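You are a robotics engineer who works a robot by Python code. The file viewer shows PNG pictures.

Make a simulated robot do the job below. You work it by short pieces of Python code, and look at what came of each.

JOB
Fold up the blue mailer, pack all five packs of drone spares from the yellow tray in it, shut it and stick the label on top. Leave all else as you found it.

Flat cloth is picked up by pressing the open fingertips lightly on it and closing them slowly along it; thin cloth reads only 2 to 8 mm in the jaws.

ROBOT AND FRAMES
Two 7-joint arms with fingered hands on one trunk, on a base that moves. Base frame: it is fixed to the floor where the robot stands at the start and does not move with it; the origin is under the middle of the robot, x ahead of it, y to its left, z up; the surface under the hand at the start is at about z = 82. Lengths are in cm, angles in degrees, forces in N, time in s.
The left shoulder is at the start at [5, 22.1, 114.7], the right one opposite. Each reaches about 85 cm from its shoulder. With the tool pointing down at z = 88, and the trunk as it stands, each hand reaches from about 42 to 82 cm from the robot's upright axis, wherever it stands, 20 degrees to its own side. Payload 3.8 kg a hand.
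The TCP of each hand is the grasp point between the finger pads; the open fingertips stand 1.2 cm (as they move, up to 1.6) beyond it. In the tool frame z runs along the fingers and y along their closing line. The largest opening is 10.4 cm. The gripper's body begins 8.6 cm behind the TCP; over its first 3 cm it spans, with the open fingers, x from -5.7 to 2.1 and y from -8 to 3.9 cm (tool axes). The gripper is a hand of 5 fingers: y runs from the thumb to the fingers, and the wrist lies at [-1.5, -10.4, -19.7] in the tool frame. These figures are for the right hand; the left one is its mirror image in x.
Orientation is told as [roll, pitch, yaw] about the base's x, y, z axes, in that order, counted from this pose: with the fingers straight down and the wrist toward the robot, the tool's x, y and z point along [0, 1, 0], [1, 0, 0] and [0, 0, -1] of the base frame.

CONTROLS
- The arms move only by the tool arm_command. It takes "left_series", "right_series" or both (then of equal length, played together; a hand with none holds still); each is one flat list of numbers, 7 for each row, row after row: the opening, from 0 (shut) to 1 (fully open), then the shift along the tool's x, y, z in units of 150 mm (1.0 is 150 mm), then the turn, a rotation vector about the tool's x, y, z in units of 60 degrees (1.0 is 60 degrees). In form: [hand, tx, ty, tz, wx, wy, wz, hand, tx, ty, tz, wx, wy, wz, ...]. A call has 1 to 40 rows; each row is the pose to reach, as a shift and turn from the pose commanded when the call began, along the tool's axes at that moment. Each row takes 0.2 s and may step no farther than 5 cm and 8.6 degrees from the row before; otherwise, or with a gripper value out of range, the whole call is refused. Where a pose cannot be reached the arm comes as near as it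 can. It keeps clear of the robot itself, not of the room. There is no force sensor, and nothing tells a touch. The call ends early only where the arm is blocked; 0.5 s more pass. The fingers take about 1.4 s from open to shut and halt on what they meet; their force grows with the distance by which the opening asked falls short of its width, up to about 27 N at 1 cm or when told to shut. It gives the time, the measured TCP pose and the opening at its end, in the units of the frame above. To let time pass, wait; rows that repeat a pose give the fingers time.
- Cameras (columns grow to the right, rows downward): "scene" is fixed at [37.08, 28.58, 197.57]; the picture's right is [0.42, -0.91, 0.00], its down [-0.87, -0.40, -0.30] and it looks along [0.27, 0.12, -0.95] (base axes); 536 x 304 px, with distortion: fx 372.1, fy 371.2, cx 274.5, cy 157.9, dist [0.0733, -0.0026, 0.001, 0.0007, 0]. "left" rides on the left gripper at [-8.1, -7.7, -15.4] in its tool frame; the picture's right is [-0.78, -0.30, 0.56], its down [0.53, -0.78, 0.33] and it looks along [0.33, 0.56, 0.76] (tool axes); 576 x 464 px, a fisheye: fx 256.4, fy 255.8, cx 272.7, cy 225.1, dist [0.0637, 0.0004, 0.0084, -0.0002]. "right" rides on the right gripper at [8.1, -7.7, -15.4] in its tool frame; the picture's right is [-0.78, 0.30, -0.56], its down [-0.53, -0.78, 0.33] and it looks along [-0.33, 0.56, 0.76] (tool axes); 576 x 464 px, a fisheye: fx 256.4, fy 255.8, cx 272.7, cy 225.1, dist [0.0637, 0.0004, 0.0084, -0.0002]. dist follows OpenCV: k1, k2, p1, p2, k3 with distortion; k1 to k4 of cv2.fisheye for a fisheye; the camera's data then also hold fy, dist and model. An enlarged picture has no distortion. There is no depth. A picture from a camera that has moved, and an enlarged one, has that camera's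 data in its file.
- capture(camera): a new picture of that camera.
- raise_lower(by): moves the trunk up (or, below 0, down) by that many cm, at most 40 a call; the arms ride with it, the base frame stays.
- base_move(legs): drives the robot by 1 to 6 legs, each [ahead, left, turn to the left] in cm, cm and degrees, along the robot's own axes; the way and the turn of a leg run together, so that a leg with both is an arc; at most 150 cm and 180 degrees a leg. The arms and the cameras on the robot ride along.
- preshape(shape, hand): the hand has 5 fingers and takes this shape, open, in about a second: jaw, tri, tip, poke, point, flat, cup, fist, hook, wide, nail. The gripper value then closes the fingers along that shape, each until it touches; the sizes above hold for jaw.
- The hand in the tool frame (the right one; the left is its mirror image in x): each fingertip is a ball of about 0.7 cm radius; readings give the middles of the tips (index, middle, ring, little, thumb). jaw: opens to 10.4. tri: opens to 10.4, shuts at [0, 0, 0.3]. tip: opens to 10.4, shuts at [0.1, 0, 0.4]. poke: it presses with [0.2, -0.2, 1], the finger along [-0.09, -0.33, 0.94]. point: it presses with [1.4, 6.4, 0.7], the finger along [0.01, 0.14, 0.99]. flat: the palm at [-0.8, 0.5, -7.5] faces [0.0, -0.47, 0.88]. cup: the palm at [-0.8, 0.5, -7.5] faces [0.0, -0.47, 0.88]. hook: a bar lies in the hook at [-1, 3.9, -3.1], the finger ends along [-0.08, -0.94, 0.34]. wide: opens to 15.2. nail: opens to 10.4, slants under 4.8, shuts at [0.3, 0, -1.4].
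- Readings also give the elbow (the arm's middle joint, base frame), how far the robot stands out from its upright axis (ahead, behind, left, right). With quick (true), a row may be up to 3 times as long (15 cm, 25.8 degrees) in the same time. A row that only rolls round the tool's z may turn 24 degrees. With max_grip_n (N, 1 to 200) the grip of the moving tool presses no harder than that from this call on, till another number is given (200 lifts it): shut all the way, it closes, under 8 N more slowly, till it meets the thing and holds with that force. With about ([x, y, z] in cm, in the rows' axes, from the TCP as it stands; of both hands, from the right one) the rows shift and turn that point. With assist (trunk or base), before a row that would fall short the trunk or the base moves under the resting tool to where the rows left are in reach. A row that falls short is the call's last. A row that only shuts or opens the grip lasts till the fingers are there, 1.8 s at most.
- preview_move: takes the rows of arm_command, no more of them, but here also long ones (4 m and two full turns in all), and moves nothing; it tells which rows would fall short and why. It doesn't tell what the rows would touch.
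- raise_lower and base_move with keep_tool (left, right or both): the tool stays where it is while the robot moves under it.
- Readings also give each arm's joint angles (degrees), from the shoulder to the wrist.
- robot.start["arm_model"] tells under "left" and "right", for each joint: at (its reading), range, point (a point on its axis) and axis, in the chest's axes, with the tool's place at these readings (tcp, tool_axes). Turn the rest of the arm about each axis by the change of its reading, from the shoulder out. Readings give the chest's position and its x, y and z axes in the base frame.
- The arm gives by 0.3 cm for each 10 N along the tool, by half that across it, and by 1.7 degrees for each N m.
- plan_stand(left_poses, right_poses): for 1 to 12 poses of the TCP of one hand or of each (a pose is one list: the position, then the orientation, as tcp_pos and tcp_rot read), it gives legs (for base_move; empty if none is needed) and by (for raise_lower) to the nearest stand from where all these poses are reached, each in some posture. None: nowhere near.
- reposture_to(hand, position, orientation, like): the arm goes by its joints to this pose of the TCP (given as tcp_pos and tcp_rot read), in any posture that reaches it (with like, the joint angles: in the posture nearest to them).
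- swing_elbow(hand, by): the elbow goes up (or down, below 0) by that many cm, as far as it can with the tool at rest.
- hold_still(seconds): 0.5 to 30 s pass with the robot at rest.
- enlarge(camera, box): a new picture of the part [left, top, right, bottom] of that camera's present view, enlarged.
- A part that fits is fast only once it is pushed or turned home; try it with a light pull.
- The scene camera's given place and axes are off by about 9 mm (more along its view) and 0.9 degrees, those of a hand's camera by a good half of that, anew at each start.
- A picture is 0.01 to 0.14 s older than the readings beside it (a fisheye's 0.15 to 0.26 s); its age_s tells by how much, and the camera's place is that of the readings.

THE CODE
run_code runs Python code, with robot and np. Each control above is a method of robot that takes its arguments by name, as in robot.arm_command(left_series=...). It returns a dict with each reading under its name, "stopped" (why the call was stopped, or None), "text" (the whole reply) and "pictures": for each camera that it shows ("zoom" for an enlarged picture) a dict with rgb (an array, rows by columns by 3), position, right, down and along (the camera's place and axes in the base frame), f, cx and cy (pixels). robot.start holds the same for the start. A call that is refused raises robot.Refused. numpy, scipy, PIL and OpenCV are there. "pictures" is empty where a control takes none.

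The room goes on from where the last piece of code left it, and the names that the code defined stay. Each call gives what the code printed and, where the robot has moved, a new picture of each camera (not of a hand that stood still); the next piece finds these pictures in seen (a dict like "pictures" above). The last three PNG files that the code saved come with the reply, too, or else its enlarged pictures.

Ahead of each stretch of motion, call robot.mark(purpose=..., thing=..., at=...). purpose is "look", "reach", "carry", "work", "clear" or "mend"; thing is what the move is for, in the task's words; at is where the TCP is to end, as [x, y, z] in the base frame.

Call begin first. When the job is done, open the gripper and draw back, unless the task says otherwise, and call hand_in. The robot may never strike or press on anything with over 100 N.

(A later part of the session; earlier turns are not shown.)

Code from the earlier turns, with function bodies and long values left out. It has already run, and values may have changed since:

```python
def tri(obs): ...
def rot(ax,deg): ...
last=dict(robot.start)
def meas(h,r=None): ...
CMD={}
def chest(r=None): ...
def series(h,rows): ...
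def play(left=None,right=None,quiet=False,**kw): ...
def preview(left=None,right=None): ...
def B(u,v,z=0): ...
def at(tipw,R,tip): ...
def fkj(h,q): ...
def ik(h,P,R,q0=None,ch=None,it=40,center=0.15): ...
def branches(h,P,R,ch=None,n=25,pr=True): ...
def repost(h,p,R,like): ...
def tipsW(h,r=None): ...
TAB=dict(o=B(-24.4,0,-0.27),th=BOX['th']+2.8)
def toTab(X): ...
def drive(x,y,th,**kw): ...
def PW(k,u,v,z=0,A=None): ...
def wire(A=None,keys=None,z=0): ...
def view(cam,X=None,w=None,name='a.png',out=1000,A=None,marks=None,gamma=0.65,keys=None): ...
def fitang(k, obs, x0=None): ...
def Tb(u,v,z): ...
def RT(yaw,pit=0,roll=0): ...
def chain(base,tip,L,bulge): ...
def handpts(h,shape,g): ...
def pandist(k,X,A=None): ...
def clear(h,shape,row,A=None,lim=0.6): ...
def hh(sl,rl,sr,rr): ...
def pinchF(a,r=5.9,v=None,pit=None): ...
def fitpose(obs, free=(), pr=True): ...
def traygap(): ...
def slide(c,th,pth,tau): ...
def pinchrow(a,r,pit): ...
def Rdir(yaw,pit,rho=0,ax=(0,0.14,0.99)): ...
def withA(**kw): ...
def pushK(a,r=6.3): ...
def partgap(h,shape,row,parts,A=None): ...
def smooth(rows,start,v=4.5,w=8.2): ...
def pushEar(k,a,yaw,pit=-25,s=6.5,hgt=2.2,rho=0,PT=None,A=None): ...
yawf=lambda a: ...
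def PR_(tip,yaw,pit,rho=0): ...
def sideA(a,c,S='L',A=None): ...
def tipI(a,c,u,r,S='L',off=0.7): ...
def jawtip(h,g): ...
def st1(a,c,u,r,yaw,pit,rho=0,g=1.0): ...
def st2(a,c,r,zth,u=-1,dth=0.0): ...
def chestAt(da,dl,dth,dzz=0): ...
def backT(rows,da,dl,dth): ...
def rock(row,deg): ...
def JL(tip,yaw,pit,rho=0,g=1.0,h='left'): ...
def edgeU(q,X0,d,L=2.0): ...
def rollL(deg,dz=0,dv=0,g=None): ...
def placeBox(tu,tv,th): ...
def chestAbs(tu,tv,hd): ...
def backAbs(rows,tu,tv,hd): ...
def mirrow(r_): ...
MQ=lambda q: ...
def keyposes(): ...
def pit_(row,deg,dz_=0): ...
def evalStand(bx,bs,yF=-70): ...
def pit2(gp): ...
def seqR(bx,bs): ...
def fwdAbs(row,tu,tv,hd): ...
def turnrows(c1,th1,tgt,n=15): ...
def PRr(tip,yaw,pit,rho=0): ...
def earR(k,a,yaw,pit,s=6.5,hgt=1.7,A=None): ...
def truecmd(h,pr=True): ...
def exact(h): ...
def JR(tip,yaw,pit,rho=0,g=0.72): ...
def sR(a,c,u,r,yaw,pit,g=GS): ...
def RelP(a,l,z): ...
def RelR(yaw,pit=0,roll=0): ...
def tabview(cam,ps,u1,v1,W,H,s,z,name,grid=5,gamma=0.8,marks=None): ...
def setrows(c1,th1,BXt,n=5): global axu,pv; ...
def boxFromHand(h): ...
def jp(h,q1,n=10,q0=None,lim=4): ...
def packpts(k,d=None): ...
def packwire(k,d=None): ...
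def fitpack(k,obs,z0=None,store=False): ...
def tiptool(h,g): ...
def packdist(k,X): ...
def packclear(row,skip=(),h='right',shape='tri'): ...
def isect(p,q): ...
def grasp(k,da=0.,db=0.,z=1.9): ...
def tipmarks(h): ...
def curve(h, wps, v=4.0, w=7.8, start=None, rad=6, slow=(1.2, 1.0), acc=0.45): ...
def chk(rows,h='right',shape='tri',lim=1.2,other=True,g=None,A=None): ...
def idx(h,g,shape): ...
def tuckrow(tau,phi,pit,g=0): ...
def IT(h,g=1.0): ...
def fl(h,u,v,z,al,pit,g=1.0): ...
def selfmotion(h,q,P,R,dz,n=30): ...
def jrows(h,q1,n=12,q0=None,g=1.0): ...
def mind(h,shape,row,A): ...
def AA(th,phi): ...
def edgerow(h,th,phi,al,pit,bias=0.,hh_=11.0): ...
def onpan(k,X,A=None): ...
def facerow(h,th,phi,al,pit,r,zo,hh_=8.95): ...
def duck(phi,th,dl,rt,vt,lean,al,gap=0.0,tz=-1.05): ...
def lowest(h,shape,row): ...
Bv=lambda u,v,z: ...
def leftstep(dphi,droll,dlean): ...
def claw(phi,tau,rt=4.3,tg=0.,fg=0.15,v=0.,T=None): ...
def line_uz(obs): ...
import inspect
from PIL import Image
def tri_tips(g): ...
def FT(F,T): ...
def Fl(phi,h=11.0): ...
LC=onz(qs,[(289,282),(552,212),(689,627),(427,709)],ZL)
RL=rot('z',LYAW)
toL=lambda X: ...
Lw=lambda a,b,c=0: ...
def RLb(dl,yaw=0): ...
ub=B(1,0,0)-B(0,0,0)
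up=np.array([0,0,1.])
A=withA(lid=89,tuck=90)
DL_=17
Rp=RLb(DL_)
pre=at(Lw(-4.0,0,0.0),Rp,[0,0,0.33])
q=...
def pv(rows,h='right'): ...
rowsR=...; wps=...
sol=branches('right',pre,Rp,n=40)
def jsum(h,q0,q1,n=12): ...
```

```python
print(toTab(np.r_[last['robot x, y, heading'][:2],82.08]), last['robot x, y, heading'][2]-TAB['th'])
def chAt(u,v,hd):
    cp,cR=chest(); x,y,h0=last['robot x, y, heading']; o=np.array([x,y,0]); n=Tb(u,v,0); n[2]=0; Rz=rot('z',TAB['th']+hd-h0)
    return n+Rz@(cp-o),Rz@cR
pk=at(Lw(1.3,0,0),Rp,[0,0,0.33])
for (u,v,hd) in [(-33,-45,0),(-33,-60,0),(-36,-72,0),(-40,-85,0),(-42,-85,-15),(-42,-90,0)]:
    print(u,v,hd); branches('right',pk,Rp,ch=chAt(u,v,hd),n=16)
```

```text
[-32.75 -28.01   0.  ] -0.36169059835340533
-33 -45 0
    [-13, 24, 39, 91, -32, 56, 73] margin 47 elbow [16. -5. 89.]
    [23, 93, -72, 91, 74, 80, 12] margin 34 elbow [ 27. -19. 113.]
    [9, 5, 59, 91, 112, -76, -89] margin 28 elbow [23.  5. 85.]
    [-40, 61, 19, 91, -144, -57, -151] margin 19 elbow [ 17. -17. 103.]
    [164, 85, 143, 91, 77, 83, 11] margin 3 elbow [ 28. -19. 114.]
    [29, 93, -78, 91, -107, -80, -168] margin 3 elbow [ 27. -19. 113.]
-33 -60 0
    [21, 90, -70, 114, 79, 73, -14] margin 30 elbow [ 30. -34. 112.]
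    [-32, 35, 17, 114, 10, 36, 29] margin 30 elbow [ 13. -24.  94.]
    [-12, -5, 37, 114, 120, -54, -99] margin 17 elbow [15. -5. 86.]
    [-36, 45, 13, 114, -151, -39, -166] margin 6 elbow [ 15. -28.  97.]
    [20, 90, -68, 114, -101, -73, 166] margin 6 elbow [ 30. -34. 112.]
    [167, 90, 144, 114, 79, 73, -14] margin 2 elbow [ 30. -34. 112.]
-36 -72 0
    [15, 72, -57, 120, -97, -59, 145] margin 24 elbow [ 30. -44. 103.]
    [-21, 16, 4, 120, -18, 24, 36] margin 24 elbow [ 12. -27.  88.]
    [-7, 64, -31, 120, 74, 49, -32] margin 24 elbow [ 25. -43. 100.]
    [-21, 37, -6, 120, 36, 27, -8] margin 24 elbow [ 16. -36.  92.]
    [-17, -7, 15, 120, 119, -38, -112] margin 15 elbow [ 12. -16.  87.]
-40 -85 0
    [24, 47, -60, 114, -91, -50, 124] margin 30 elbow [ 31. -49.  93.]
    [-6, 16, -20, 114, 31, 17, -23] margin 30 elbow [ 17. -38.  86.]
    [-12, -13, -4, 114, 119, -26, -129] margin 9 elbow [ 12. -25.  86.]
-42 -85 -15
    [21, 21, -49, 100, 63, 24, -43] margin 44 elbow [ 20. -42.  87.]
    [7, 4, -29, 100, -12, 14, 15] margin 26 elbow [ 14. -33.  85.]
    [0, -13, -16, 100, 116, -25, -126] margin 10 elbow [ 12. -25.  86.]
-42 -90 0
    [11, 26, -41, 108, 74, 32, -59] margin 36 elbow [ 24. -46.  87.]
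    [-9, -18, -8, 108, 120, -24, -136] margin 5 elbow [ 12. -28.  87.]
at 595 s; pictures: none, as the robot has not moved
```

```python
def sim(rows,q=None,center=0.0,ev=3,ch=None):
    q=last['right_joint angles'] if q is None else q
    for i,r_ in enumerate(rows):
        q,e=ik('right',r_[0],r_[1],q,ch,center=center,it=14)
        if ev and (i%ev==0 or i==len(rows)-1): print('  ',i,toTab(r_[0]).round(),np.round(q).astype(int).tolist(),round(e,2))
    return q,e
um,zm,pm,ym=20,15,-45,5
wps=[(Tb(um-3,-33,max(zm,17)),RT(ym*.6,-33+(pm+33)*.8),0.45),(Tb(um,-58,zm),RT(ym,pm),0.4),(Tb(7,-83,13),RT(15,-70),0.35),(pre,Rp,0.3)]
rowsR=curve('right',wps,v=4.3,rad=15)
for c_ in (0,0.01): print(c_); sim(rowsR,center=c_)
import itertools
res=[]
for um,zm,pm,ym,p2 in itertools.product((16,22),(14,20),(-20,-35,-45),(5,25),(-50,-65)):
    wps=[(Tb(um-3,-33,max(zm,17)),RT(ym*.6,-33+(pm+33)*.8),0.45),(Tb(um,-58,zm),RT(ym,pm),0.4),(Tb(8,-83,13),RT(20,p2),0.35),(pre,Rp,0.3)]
    rr=curve('right',wps,v=4.3,rad=15)+[[pk,Rp,0.3]]; t=pv(rr); print(um,zm,pm,ym,p2,len(rr),t[11:130])
```

```text
0
   0 [  9. -14.  12.] [71, -2, -91, 110, -8, -113, 88] 0.0
   3 [ 13. -23.  15.] [75, 18, -89, 126, -9, -106, 86] 0.0
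   6 [ 17. -34.  16.] [77, 48, -88, 138, -10, -87, 88] 0.0
   9 [ 19. -46.  16.] [77, 76, -87, 141, -12, -61, 94] 0.0
   12 [ 18. -59.  15.] [75, 99, -90, 135, -31, -34, 114] 0.0
   15 [ 14. -70.  14.] [69, 111, -97, 123, -90, -40, 170] 1.01
   18 [  8. -82.  13.] [14, 107, -68, 110, -88, -80, 170] 7.33
   21 [  6. -92.   9.] [14, 100, -74, 92, -88, -87, 170] 11.34
   23 [  6. -94.   7.] [14, 99, -74, 88, -87, -87, 170] 12.44
0.01
   0 [  9. -14.  12.] [71, -2, -91, 110, -8, -113, 88] 0.0
   3 [ 13. -23.  15.] [74, 18, -89, 126, -9, -106, 86] 0.0
   6 [ 17. -34.  16.] [75, 47, -87, 138, -10, -87, 87] 0.0
   9 [ 19. -46.  16.] [74, 76, -85, 141, -12, -61, 93] 0.0
   12 [ 18. -59.  15.] [72, 99, -87, 135, -31, -35, 114] 0.0
   15 [ 14. -70.  14.] [69, 111, -97, 123, -90, -40, 170] 1.01
   18 [  8. -82.  13.] [18, 107, -72, 110, -89, -80, 170] 7.16
   21 [  6. -92.   9.] [18, 100, -78, 92, -89, -86, 170] 11.32
   23 [  6. -94.   7.] [18, 98, -78, 88, -88, -86, 170] 12.46
16 14 -20 5 -50 24 s in reach
16 14 -20 5 -65 24 would fall short: row 22, 23, 24 (row 22: joint 1, 3 at its end (1 is at the shoulder); short by 1.0 cm and 1.0 degrees
16 14 -20 25 -50 24 would fall short: row 22, 23, 24 (row 22: joint 1, 5 at its end (1 is at the shoulder); short by 1.0 cm and 2.0 degrees
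16 14 -20 25 -65 24 would fall short: row 22, 23, 24 (row 22: joint 1, 5 at its end (1 is at the shoulder); short by 1.7 cm and 1.0 degrees
16 14 -35 5 -50 24 would fall short: row 7, 8, 9, 10, 11, 12, 13, 14, 15, 16, 17, 18, 19, 20, 21, 22, 23, 24 (row 7: joint 4 at its end (1
16 14 -35 5 -65 24 would fall short: row 7, 8, 9, 10, 11, 12, 13, 14, 15, 16, 17, 18, 19, 20, 21, 22, 23, 24 (row 7: joint 4 at its end (1
16 14 -35 25 -50 24 would fall short: row 7, 8, 9, 10, 11, 12, 13, 14, 15, 16, 17, 18, 19, 20, 21, 22, 23, 24 (row 7: joint 4 at its end (1
16 14 -35 25 -65 24 would fall short: row 7, 8, 9, 10, 11, 12, 13, 14, 15, 16, 17, 18, 19, 20, 21, 22, 23, 24 (row 7: joint 4 at its end (1
16 14 -45 5 -50 24 would fall short: row 7, 8, 9, 10, 11, 12, 13, 14, 15, 16, 17, 18, 19, 20, 21, 22, 23, 24 (row 7: joint 4 at its end (1
16 14 -45 5 -65 24 would fall short: row 7, 8, 9, 10, 11, 12, 13, 14, 15, 16, 17, 18, 19, 20, 21, 22, 23, 24 (row 7: joint 4 at its end (1
16 14 -45 25 -50 24 would fall short: row 7, 8, 9, 10, 11, 12, 13, 14, 15, 16, 17, 18, 19, 20, 21, 22, 23, 24 (row 7: joint 4 at its end (1
16 14 -45 25 -65 24 would fall short: row 7, 8, 9, 10, 11, 12, 13, 14, 15, 16, 17, 18, 19, 20, 21, 22, 23, 24 (row 7: joint 4 at its end (1
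16 20 -20 5 -50 25 s in reach
16 20 -20 5 -65 25 s in reach
16 20 -20 25 -50 25 would fall short: row 23, 24, 25 (row 23: joint 1, 5 at its end (1 is at the shoulder); short by 1.0 cm and 2.0 degrees
16 20 -20 25 -65 25 would fall short: row 23, 24, 25 (row 23: joint 1, 5 at its end (1 is at the shoulder); short by 1.9 cm and 1.0 degrees
16 20 -35 5 -50 25 would fall short: row 8, 9, 10, 11, 12, 13, 14, 15, 16, 17, 18, 19, 20, 21, 22, 23, 24, 25 (row 8: joint 4 at its end (
16 20 -35 5 -65 25 would fall short: row 8, 9, 10, 11, 12, 13, 14, 15, 16, 17, 18, 19, 20, 21, 22, 23, 24, 25 (row 8: joint 4 at its end (
16 20 -35 25 -50 25 would fall short: row 7, 8, 9, 10, 11, 12, 13, 14, 15, 16, 17, 18, 19, 20, 21, 22, 23, 24, 25 (row 7: joint 4 at its en
16 20 -35 25 -65 25 would fall short: row 7, 8, 9, 10, 11, 12, 13, 14, 15, 16, 17, 18, 19, 20, 21, 22, 23, 24, 25 (row 7: joint 4 at its en
16 20 -45 5 -50 25 would fall short: row 7, 8, 9, 10, 11, 12, 13, 14, 15, 16, 17, 18, 19, 20, 21, 22, 23, 24, 25 (row 7: joint 4 at its en
16 20 -45 5 -65 25 would fall short: row 7, 8, 9, 10, 11, 12, 13, 14, 15, 16, 17, 18, 19, 20, 21, 22, 23, 24, 25 (row 7: joint 4 at its en
16 20 -45 25 -50 25 would fall short: row 6, 7, 8, 9, 10, 11, 12, 13, 14, 15, 16, 17, 18, 19, 20, 21, 22, 23, 24, 25 (row 6: joint 4 at its
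16 20 -45 25 -65 25 would fall short: row 6, 7, 8, 9, 10, 11, 12, 13, 14, 15, 16, 17, 18, 19, 20, 21, 22, 23, 24, 25 (row 6: joint 4 at its
22 14 -20 5 -50 25 s in reach
22 14 -20 5 -65 25 would fall short: row 23, 24, 25 (row 23: joint 1, 3 at its end (1 is at the shoulder); short by 1.1 cm and 1.0 degrees
22 14 -20 25 -50 25 would fall short: row 23, 24, 25 (row 23: joint 1, 5 at its end (1 is at the shoulder); short by 1.1 cm and 2.0 degrees
22 14 -20 25 -65 25 would fall short: row 23, 24, 25 (row 23: joint 1, 5 at its end (1 is at the shoulder); short by 1.8 cm and 1.0 degrees
22 14 -35 5 -50 25 would fall short: row 23, 24, 25 (row 23: joint 1, 3 at its end (1 is at the shoulder); short by 0.7 cm and 1.0 degrees
22 14 -35 5 -65 25 s in reach
22 14 -35 25 -50 25 s in reach
22 14 -35 25 -65 25 s in reach
22 14 -45 5 -50 25 s in reach
22 14 -45 5 -65 25 would fall short: row 16, 17, 18, 19, 20, 21, 22, 23, 24, 25 (row 16: joint 7 at its end (1 is at the shoulder); short 
22 14 -45 25 -50 25 would fall short: row 14, 15, 16, 17, 18, 19, 20, 21, 22, 23, 24, 25 (row 14: joint 7 at its end (1 is at the shoulder)
22 14 -45 25 -65 25 would fall short: row 14, 15, 16, 17, 18, 19, 20, 21, 22, 23, 24, 25 (row 14: joint 7 at its end (1 is at the shoulder)
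22 20 -20 5 -50 25 s in reach
22 20 -20 5 -65 25 s in reach
22 20 -20 25 -50 25 would fall short: row 23, 24, 25 (row 23: joint 1, 5 at its end (1 is at the shoulder); short by 1.1 cm and 2.0 degrees
22 20 -20 25 -65 25 would fall short: row 23, 24, 25 (row 23: joint 1, 5 at its end (1 is at the shoulder); short by 1.8 cm and 1.0 degrees
22 20 -35 5 -50 25 would fall short: row 23, 24, 25 (row 23: joint 1, 3 at its end (1 is at the shoulder); short by 0.6 cm and 1.0 degrees
22 20 -35 5 -65 25 would fall short: row 23, 24, 25 (row 23: joint 1, 3 at its end (1 is at the shoulder); short by 1.1 cm and 1.0 degrees
22 20 -35 25 -50 25 would fall short: row 23, 24, 25 (row 23: joint 1, 5 at its end (1 is at the shoulder); short by 1.1 cm and 2.0 degrees
22 20 -35 25 -65 25 would fall short: row 23, 24, 25 (row 23: joint 1, 5 at its end (1 is at the shoulder); short by 1.8 cm and 1.0 degrees
22 20 -45 5 -50 25 would fall short: row 23, 24, 25 (row 23: joint 1, 3 at its end (1 is at the shoulder); short by 0.6 cm and 1.0 degrees
22 20 -45 5 -65 25 s in reach
22 20 -45 25 -50 25 would fall short: row 23, 24, 25 (row 23: joint 1, 3 at its end (1 is at the shoulder); short by 0.6 cm and 1.0 degrees
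22 20 -45 25 -65 25 would fall short: row 23, 24, 25 (row 23: joint 1, 3 at its end (1 is at the shoulder); short by 1.1 cm and 1.0 degrees
at 595 s; pictures: scene
```

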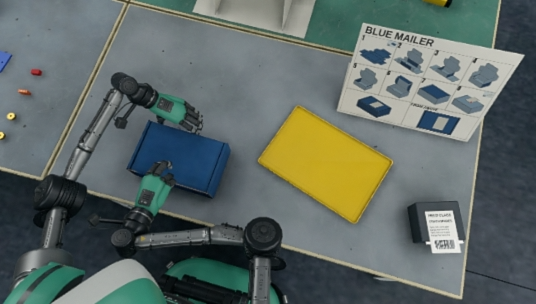

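```python
BU,BV=-42,-80
ch2=chAt(BU,BV,0)
x,y,h0=last['robot x, y, heading']; n=Tb(BU,BV,0); n[2]=0; Rz=rot('z',TAB['th']-h0); o=np.array([x,y,0])
back=lambda p,R:(o+Rz.T@(np.array(p)-n),Rz.T@R)
ppp=at(Lw(-7.5,0,3.0),RLb(22),[0,0,0.33]); p1,R1=back(ppp,RLb(22)); print(toTab(ppp),toTab(p1))
rowsR=curve('right',[(Tb(9.5,-24,14.5),RT(6,-48),0.42),(p1,R1,0.3)],v=3.5,rad=10)
chk(rowsR,A=A,lim=2.5)
for c_ in (0,0.15):
    q,e=sim(rowsR,center=c_,ev=4)
    ap=curve('right',[(pre,Rp,0.3),(pk,Rp,0.3)],start=[ppp,RLb(22),0.3],v=2)
    q,e=sim(ap,q=q,center=c_,ev=3,ch=ch2)
print(pv(rowsR))
cl=CMD['left']
rowsL=curve('left',[(cl[0]+1.2*ub+0.5*up,None,None),(cl[0]+1.2*ub+6*up,None,None),(cl[0]-3*ub+10*up,None,None)],v=2.5,rad=3)
chk(rowsL,h='left',shape='jaw',A=A,lim=1.0); print(pv(rowsL,'left'))
```

```text
[  2.87 -95.19  10.51] [ 12.02 -43.48  10.51]
0 [-8.1 -1.4 11.9] 0.52 F:thT 2.1 
1 [-7.9 -3.5 12.5] 0.50 F:thT 2.2 
2 [-7.6 -6.5 13.1] 0.47  
3 [-7.2 -9.8 13.4] 0.44  
4 [ -6.8 -13.1  13.5] 0.41  
5 [ -6.4 -16.3  13.3] 0.39  
6 [ -5.9 -19.6  12.8] 0.37  
7 [ -5.4 -22.8  12.1] 0.35  
8 [ -5.  -25.9  11.4] 0.33  
9 [ -4.5 -28.5  10.9] 0.32  
10 [ -4.3 -30.2  10.5] 0.31  
11 [ -4.1 -31.3  10.2] 0.30  
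right max err 0.00 end q [-6, 65, -33, 133, -89, -45, 126] elbow [20.9   0.98 99.85]
   0 [  9. -13.  12.] [69, -2, -91, 111, -12, -113, 86] 0.0
   4 [ 10. -25.  14.] [75, 27, -102, 135, -26, -104, 92] 0.0
   8 [ 11. -38.  12.] [80, 62, -121, 139, -59, -79, 115] 0.0
   11 [ 12. -43.  11.] [81, 72, -126, 133, -76, -72, 130] 0.0
   0 [  4. -95.  10.] [80, 68, -126, 129, -76, -75, 132] 0.0
   3 [  9. -93.   8.] [78, 58, -122, 116, -75, -78, 136] 0.0
   5 [ 11. -92.   7.] [78, 54, -121, 112, -72, -76, 137] 0.0
   0 [  9. -13.  12.] [67, -2, -89, 111, -15, -112, 84] 0.0
   4 [ 10. -25.  14.] [47, 28, -82, 135, -42, -91, 73] 0.0
   8 [ 11. -38.  12.] [33, 65, -73, 139, -66, -62, 105] 0.0
   11 [ 12. -43.  11.] [28, 74, -70, 133, -82, -59, 127] 0.0
   0 [  4. -95.  10.] [27, 71, -69, 129, -85, -59, 129] 0.0
   3 [  9. -93.   8.] [29, 60, -67, 116, -90, -56, 133] 0.0
   5 [ 11. -92.   7.] [31, 56, -66, 112, -89, -53, 133] 0.0
every row is in reach
0 [10.4  3.6  7. ] 1.00  
1 [10.5  3.6  8.8] 1.00  
2 [10.4  3.6 11. ] 1.00  
3 [ 9.6  3.6 13. ] 1.00  
4 [ 8.2  3.6 14.5] 1.00  
5 [ 7.1  3.6 15.6] 1.00  
6 [ 6.3  3.6 16.3] 1.00  
left max err 0.00 end q [86, 46, -63, 75, 109, -87, -60] elbow [ 29.52  92.46 110.58]
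every row is in reach
at 595 s; pictures: scene
```

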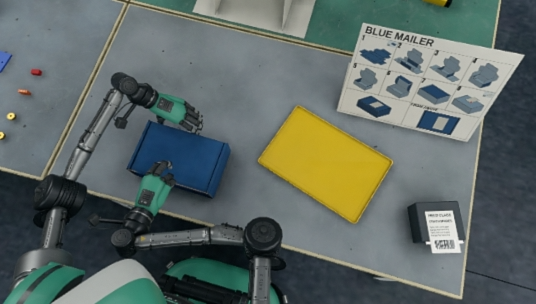

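```python
robot.mark(purpose='reach',thing='label',at=rowsR[-1][0].tolist())
r=play(left=rowsL,right=rowsR)
if not r['stopped']:
    view('scene',B(0,0,6),130,'b.png',A=A,keys=['lid','F','SR','SL'],gamma=0.6)
    robot.mark(purpose='reach',thing='label',at=ppp.tolist())
    r=drive(n[0],n[1],TAB['th'])
    print(toTab(CMD['right'][0]),toTab(meas('right')[0]))
    mk=[LC[[0,1,2,3,0]]]
    qr=view('right',None,None,'a.png',keys=[],marks=mk,gamma=0.7)
```

```text
t 597.5 stopped None
left [61.4  75.53 98.62] [  0.   -0.1 -80.1] w 9.6 jaw err [ 0.15 -0.14 -0.03] 0.3 q [71, 36, -36, 75, 90, -100, -58]
right [55.75 39.7  92.45] [  0.3 -67.6  26.6] w 3.29 tri err [-0.1   0.06 -0.13] 0.5 q [78, 72, -123, 133, -76, -72, 130]
robot [8.46, -5.28, 9.6]
t 602.1 stopped None
left [60.71 23.1  98.57] [  0.   -0.1 -80. ] w 9.6 jaw err [ 0.33 -0.2  -0.08] 0.6 q [71, 36, -36, 75, 90, -100, -58]
right [ 55.2  -12.98  92.5 ] [  0.  -67.7  26.8] w 3.29 tri err [-0.04 -0.21 -0.08] 0.7 q [78, 72, -123, 133, -76, -72, 130]
[  2.71 -95.06  10.51] [  2.64 -95.26  10.42]
at 602 s; pictures: scene, right, left, b.png, a.png
```

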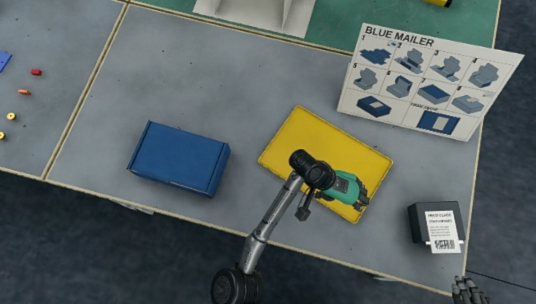

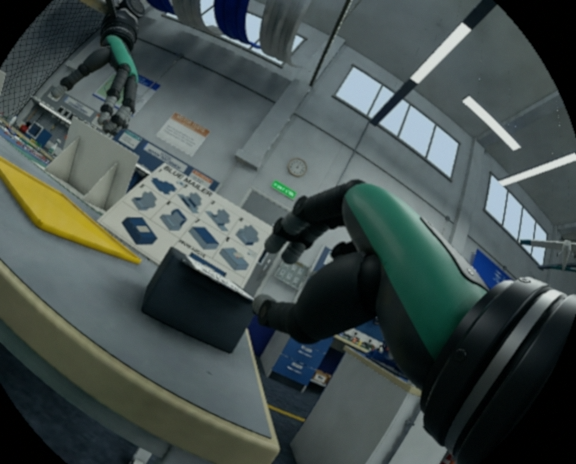

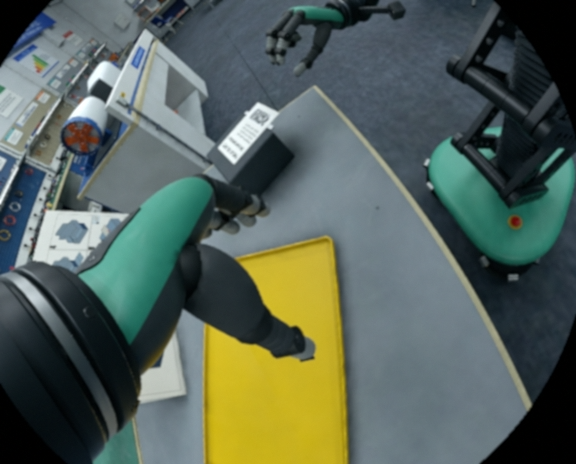

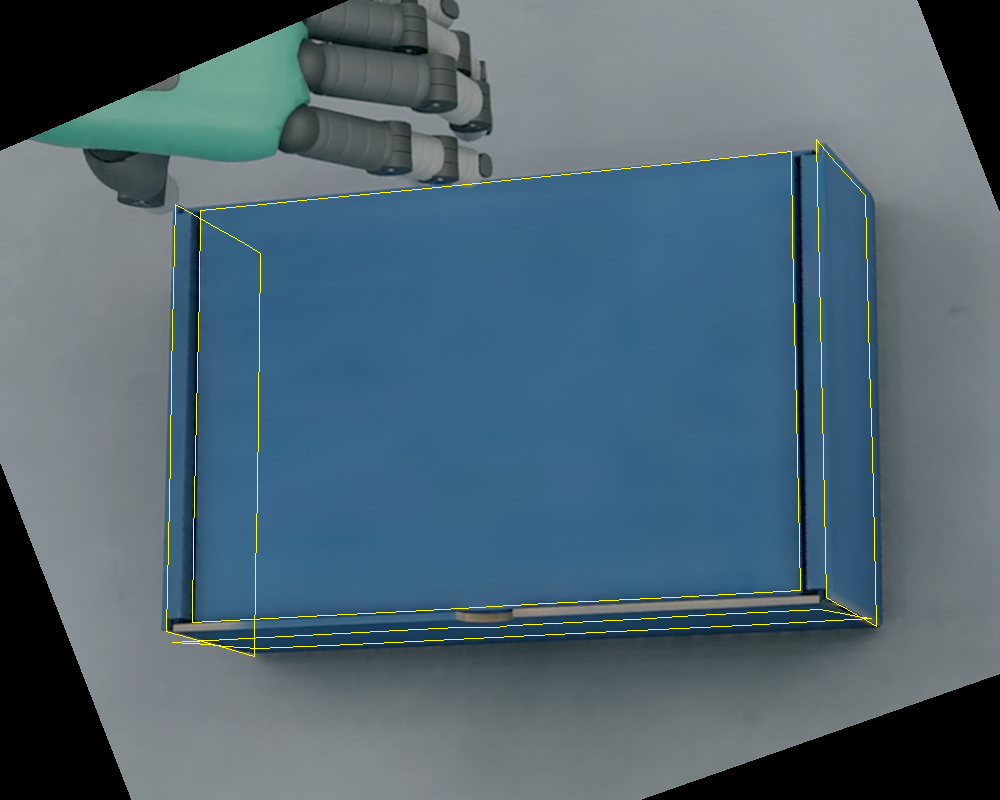

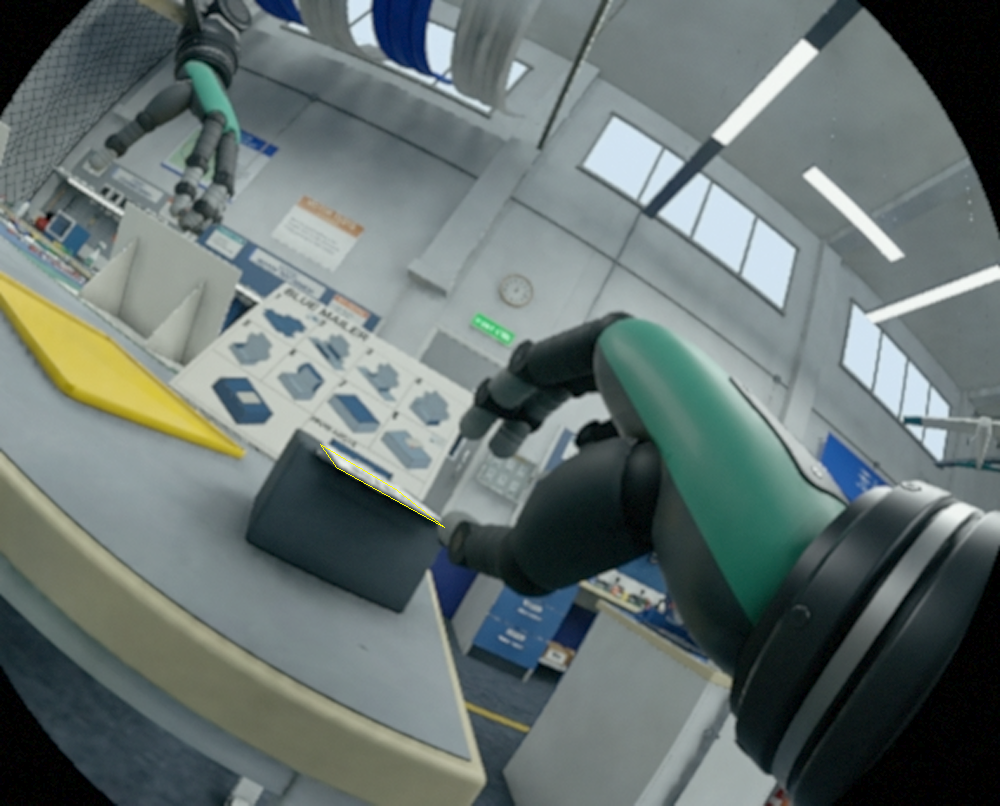

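```python
mk=[LC[[0,1,2,3,0]]]+[t for t in tipsW('right')]
qr=view('right',Lw(0,0,0),130,'a.png',keys=[],marks=mk,gamma=0.7)
ql=view('left',Lw(-2,0,0),130,'b.png',keys=[],marks=mk,gamma=0.8)
qs2=view('scene',Lw(0,0,0),90,'c.png',keys=[],marks=mk,gamma=0.8)
```

```text
at 607 s; pictures: a.png, b.png, c.png
```

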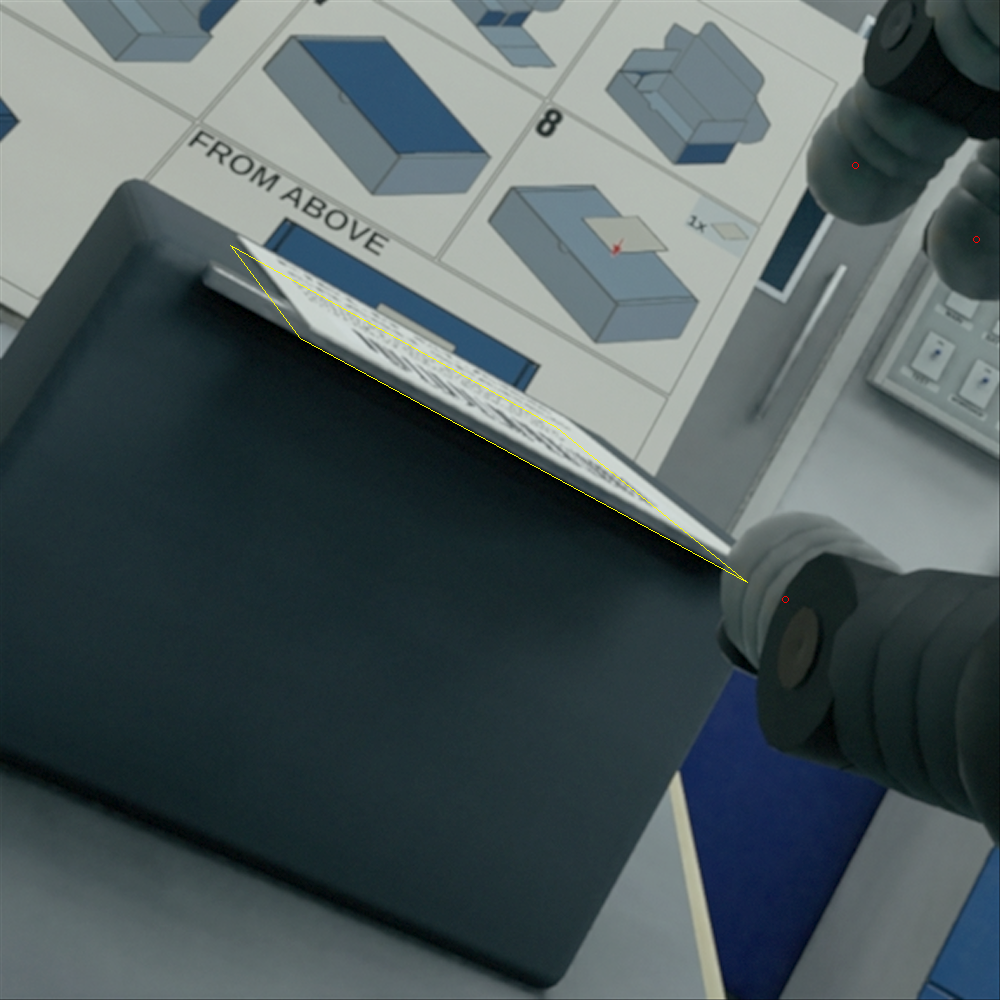

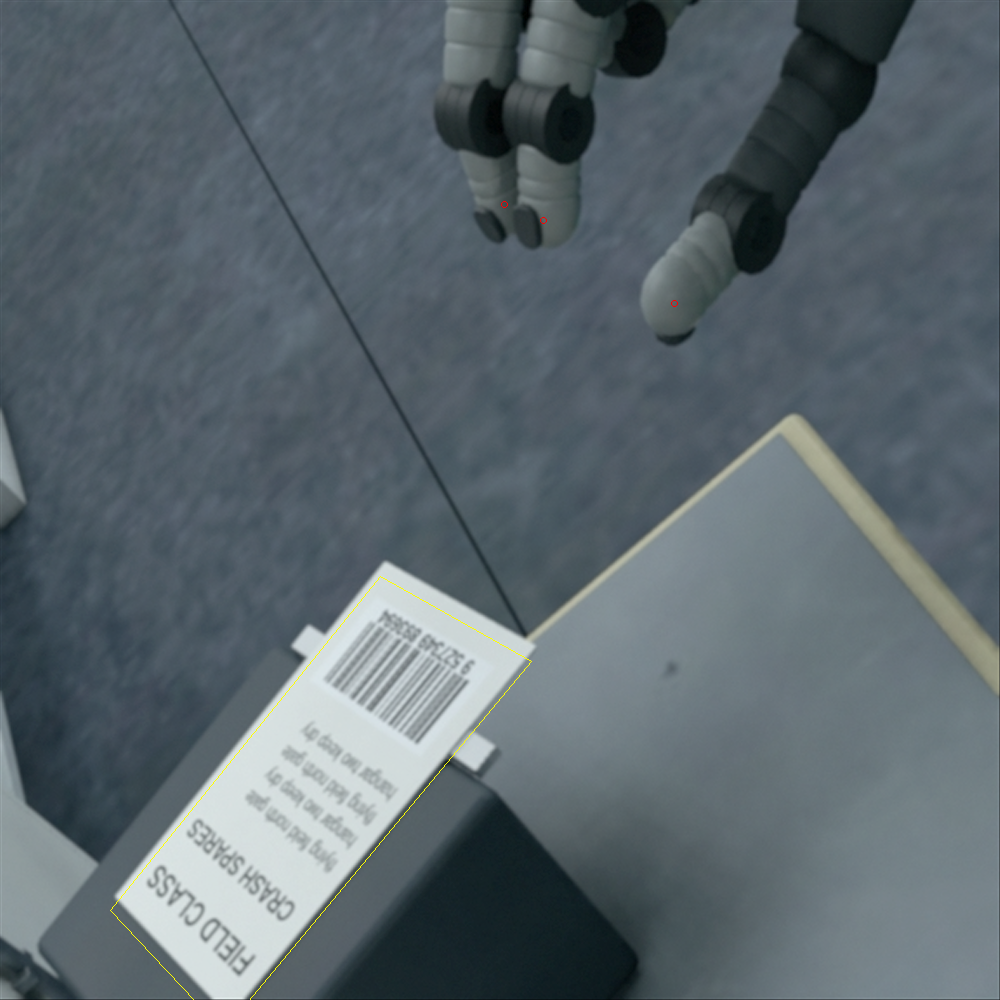

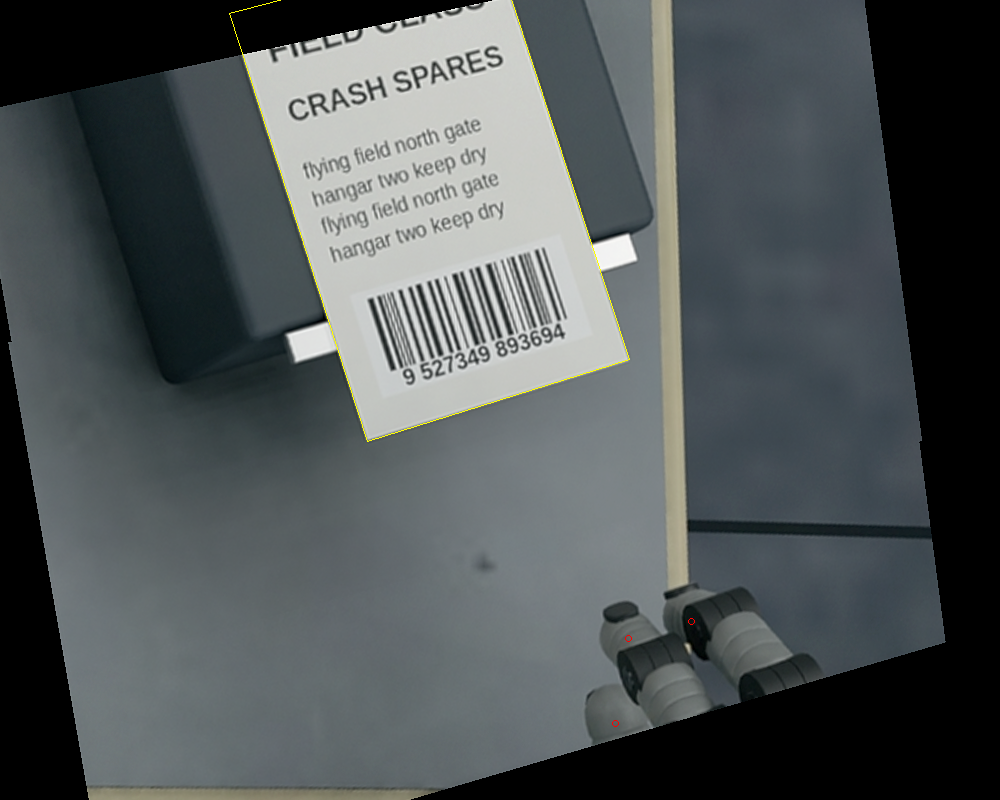

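```python
X,e=tri([(qr,(311,328)),(ql,(536,644)),(qs2,(367,441))]); print(toL(X).round(2),np.round(e,2))
X,e=tri([(ql,(386,561)),(qs2,(629,360))]); print(toL(X).round(2),np.round(e,2))
Rp=RLb(15); pk=at(Lw(1.3,0,0.1),Rp,[0,0,0.33]); pre=at(Lw(-2.2,0,0.25),Rp,[0,0,0.33])
rows=curve('right',[(pre,Rp,0.25),(pk,Rp,0.22)],v=2.2,rad=2.5,slow=(1.0,0.5))
for r_ in rows: print(toL(r_[0]+r_[1]@np.array([0,-0.75-5.15*r_[2],0.3])).round(2),clear('right','tri',r_,A=A,lim=2.2))
print(pv(rows))
robot.mark(purpose='reach',thing='label',at=pk.tolist())
r=play(right=rows); print(toL(tipsW('right')).round(2))
mk=[t for t in tipsW('right')]
ql=view('left',Lw(0,0,0),96,'b.png',keys=[],marks=mk,gamma=0.8)
qr=view('right',Lw(1,0,0),160,'a.png',keys=[],marks=mk,gamma=0.7)
```

```text
[-0.19  3.85  0.22] [0.07 0.16 0.17]
[-0.14 -3.59  0.32] [0.16 0.16]
[-7.41  0.14  0.39] 
[-5.78  0.09 -0.35] 
[-3.84  0.04 -1.15] 
[-1.95  0.01 -1.59] 
[-0.65  0.   -1.7 ] 
[ 0.22  0.   -1.71] 
[ 0.78  0.   -1.71] 
every row is in reach
t 610.7 stopped None
left [60.57 23.05 98.65] [  0.   -0.1 -80. ] w 9.6 jaw err [ 0.19 -0.25  0.  ] 0.6 q [71, 36, -36, 75, 90, -100, -58]
right [63.12 -9.03 89.51] [ -0.4 -74.8  27.5] w 2.28 tri err [-0.1  -0.21 -0.14] 0.4 q [75, 54, -118, 110, -75, -77, 138]
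[[ 1.63  0.76  1.65]
 [ 1.68 -1.04  1.64]
 [-4.83 -2.64  0.93]
 [-5.41 -3.75  0.88]
 [ 0.53 -0.13 -1.81]]
at 612 s; pictures: scene, right, b.png, a.png
```

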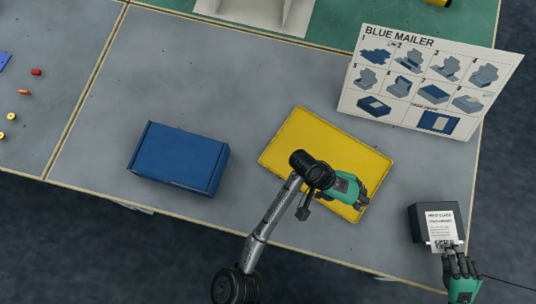

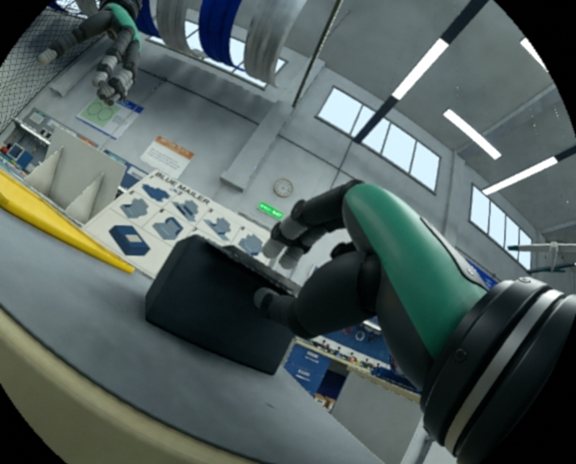

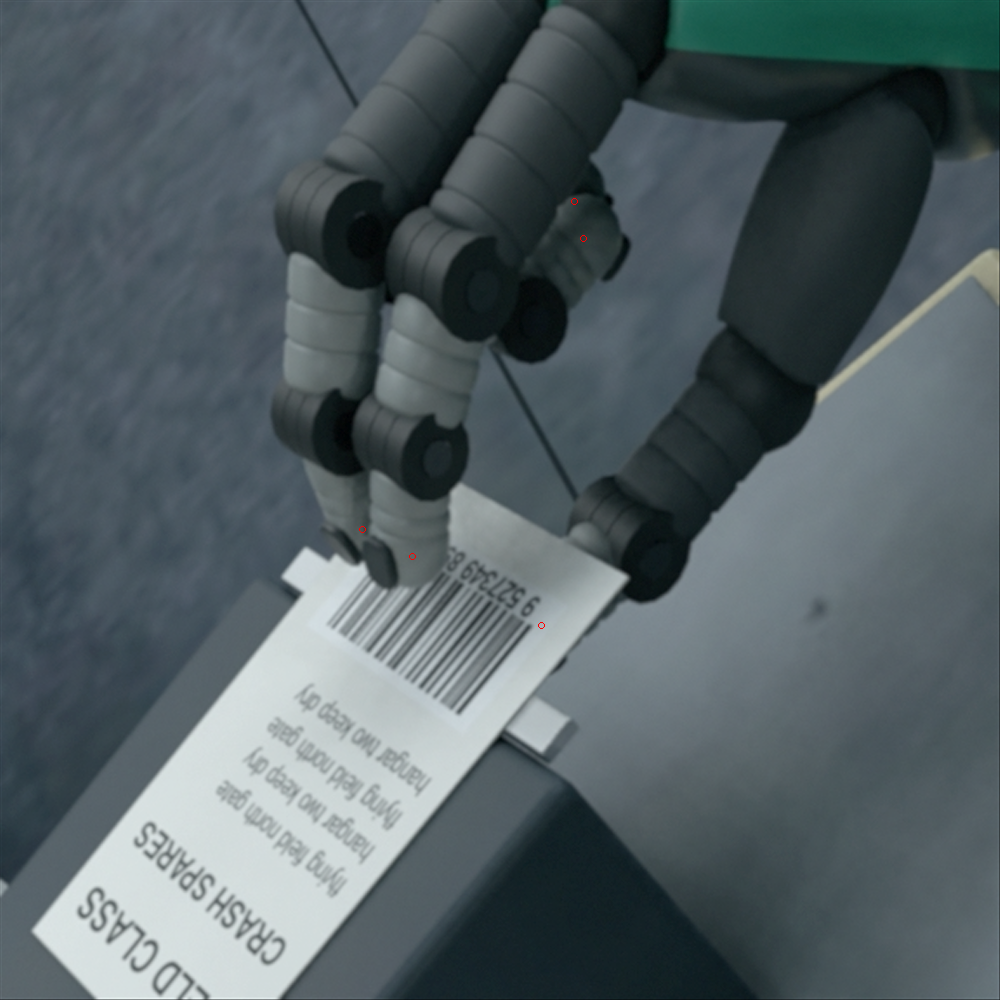

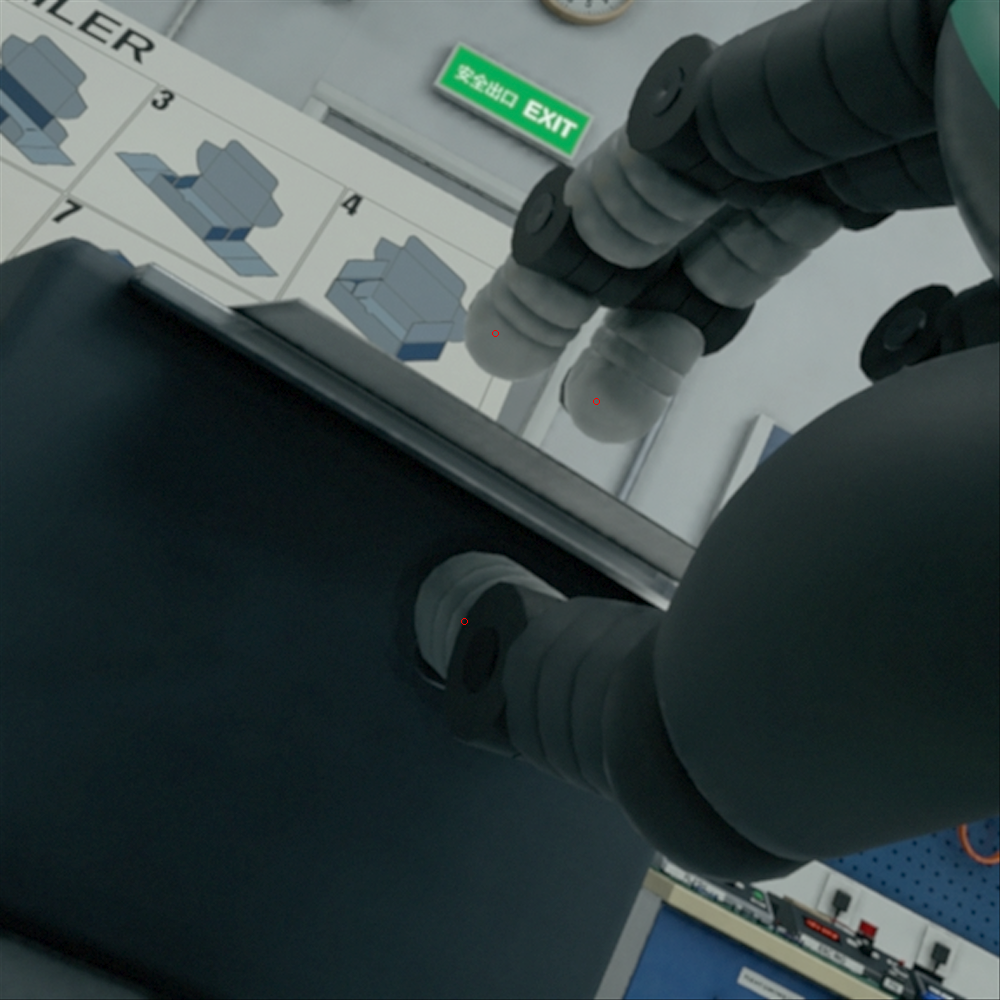

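```python
c=CMD['right']; fw=RL[:,0]; p2=c[0]+0.15*fw+0.27*up+0.1*RL[:,1]
rows=[[(c[0]+p2)/2,Rp,0.17],[p2,Rp,0.12],[p2,Rp,0.0],[p2,Rp,0.0]]
robot.mark(purpose='reach',thing='label',at=p2.tolist())
r=play(right=rows,max_grip_n=15); print(toL(tipsW('right')).round(2), r['right_fingertips'])
mk=[t for t in tipsW('right')]+[LC[[0,1,2,3,0]]]
ql=view('left',Lw(3,0,0),120,'b.png',keys=[],marks=mk,gamma=0.8)
qr=view('right',Lw(1,0,0),160,'a.png',keys=[],marks=mk[:5],gamma=0.6)
```

```text
t 614.1 stopped None
left [60.55 23.04 98.67] [  0.   -0.1 -80. ] w 9.6 jaw err [ 0.17 -0.26  0.02] 0.6 q [71, 36, -36, 75, 90, -100, -58]
right [63.27 -8.88 89.76] [ -0.4 -74.8  27.4] w 0.01 tri err [-0.04 -0.22 -0.16] 0.5 q [75, 54, -118, 110, -75, -77, 138]
[[ 1.57  0.75  0.62]
 [ 1.36 -1.04  0.62]
 [-4.97 -2.55  1.28]
 [-5.68 -3.62  1.22]
 [ 1.03 -0.04 -0.33]] [[0.83, 0.46, 0.46], [-0.96, 0.4, 0.27], [-2.52, -0.62, -6.0], [-3.59, -0.86, -6.66], [0.04, -0.6, 0.2]]
at 615 s; pictures: scene, right, b.png, a.png
```

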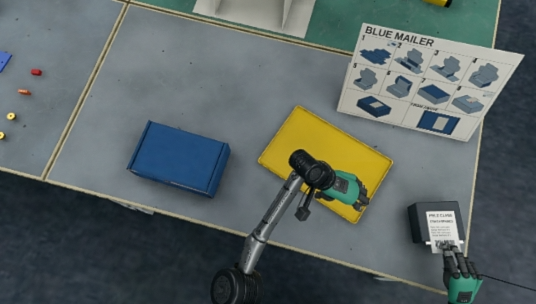

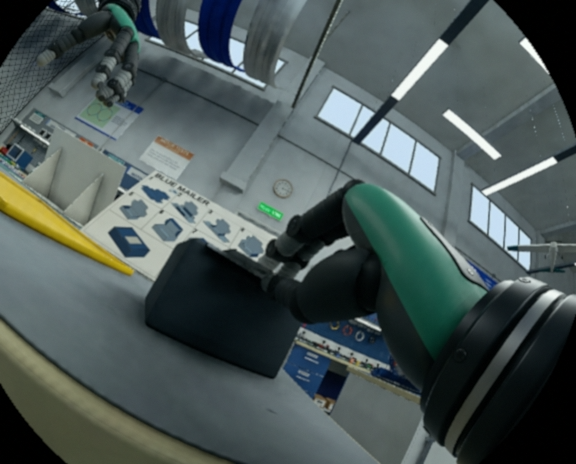

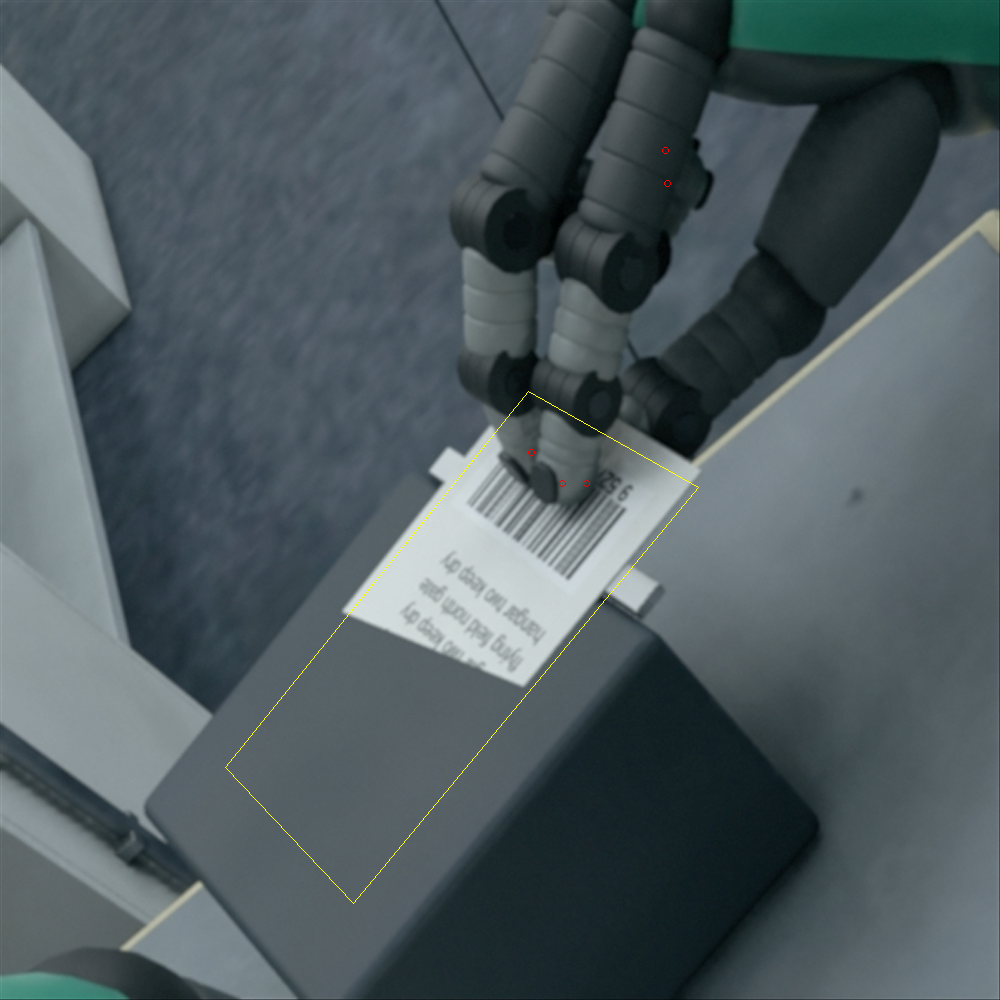

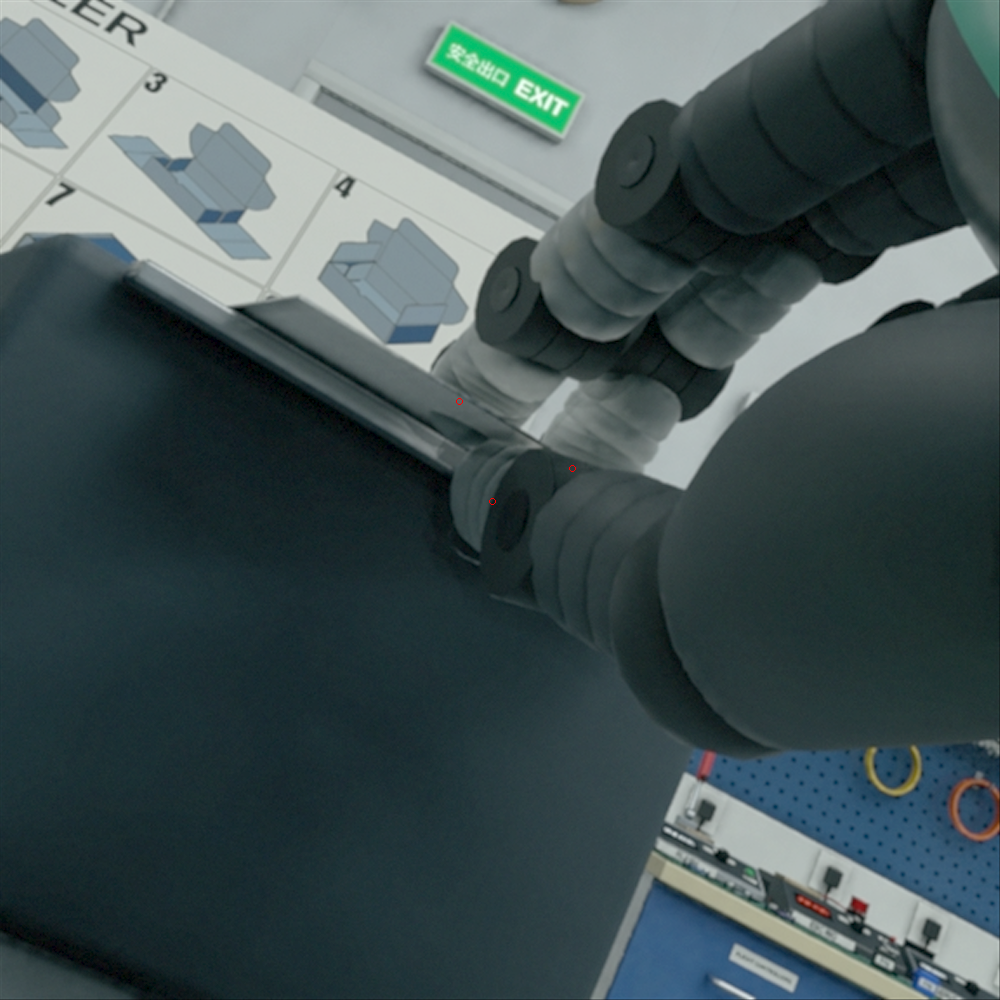

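```python
ims=[]
for k in range(4):
    q=view('left',Lw(4,0,0),120,None,out=500,keys=[],gamma=0.8); ims.append(q['rgb'])
Image.fromarray(np.vstack([np.hstack(ims[:2]),np.hstack(ims[2:])])).save('b.png')
qs3=view('scene',Lw(4,0,0),90,'c.png',keys=[],marks=[LC[[0,1,2,3,0]]],gamma=0.8)
```

```text
at 620 s; pictures: b.png, c.png
```

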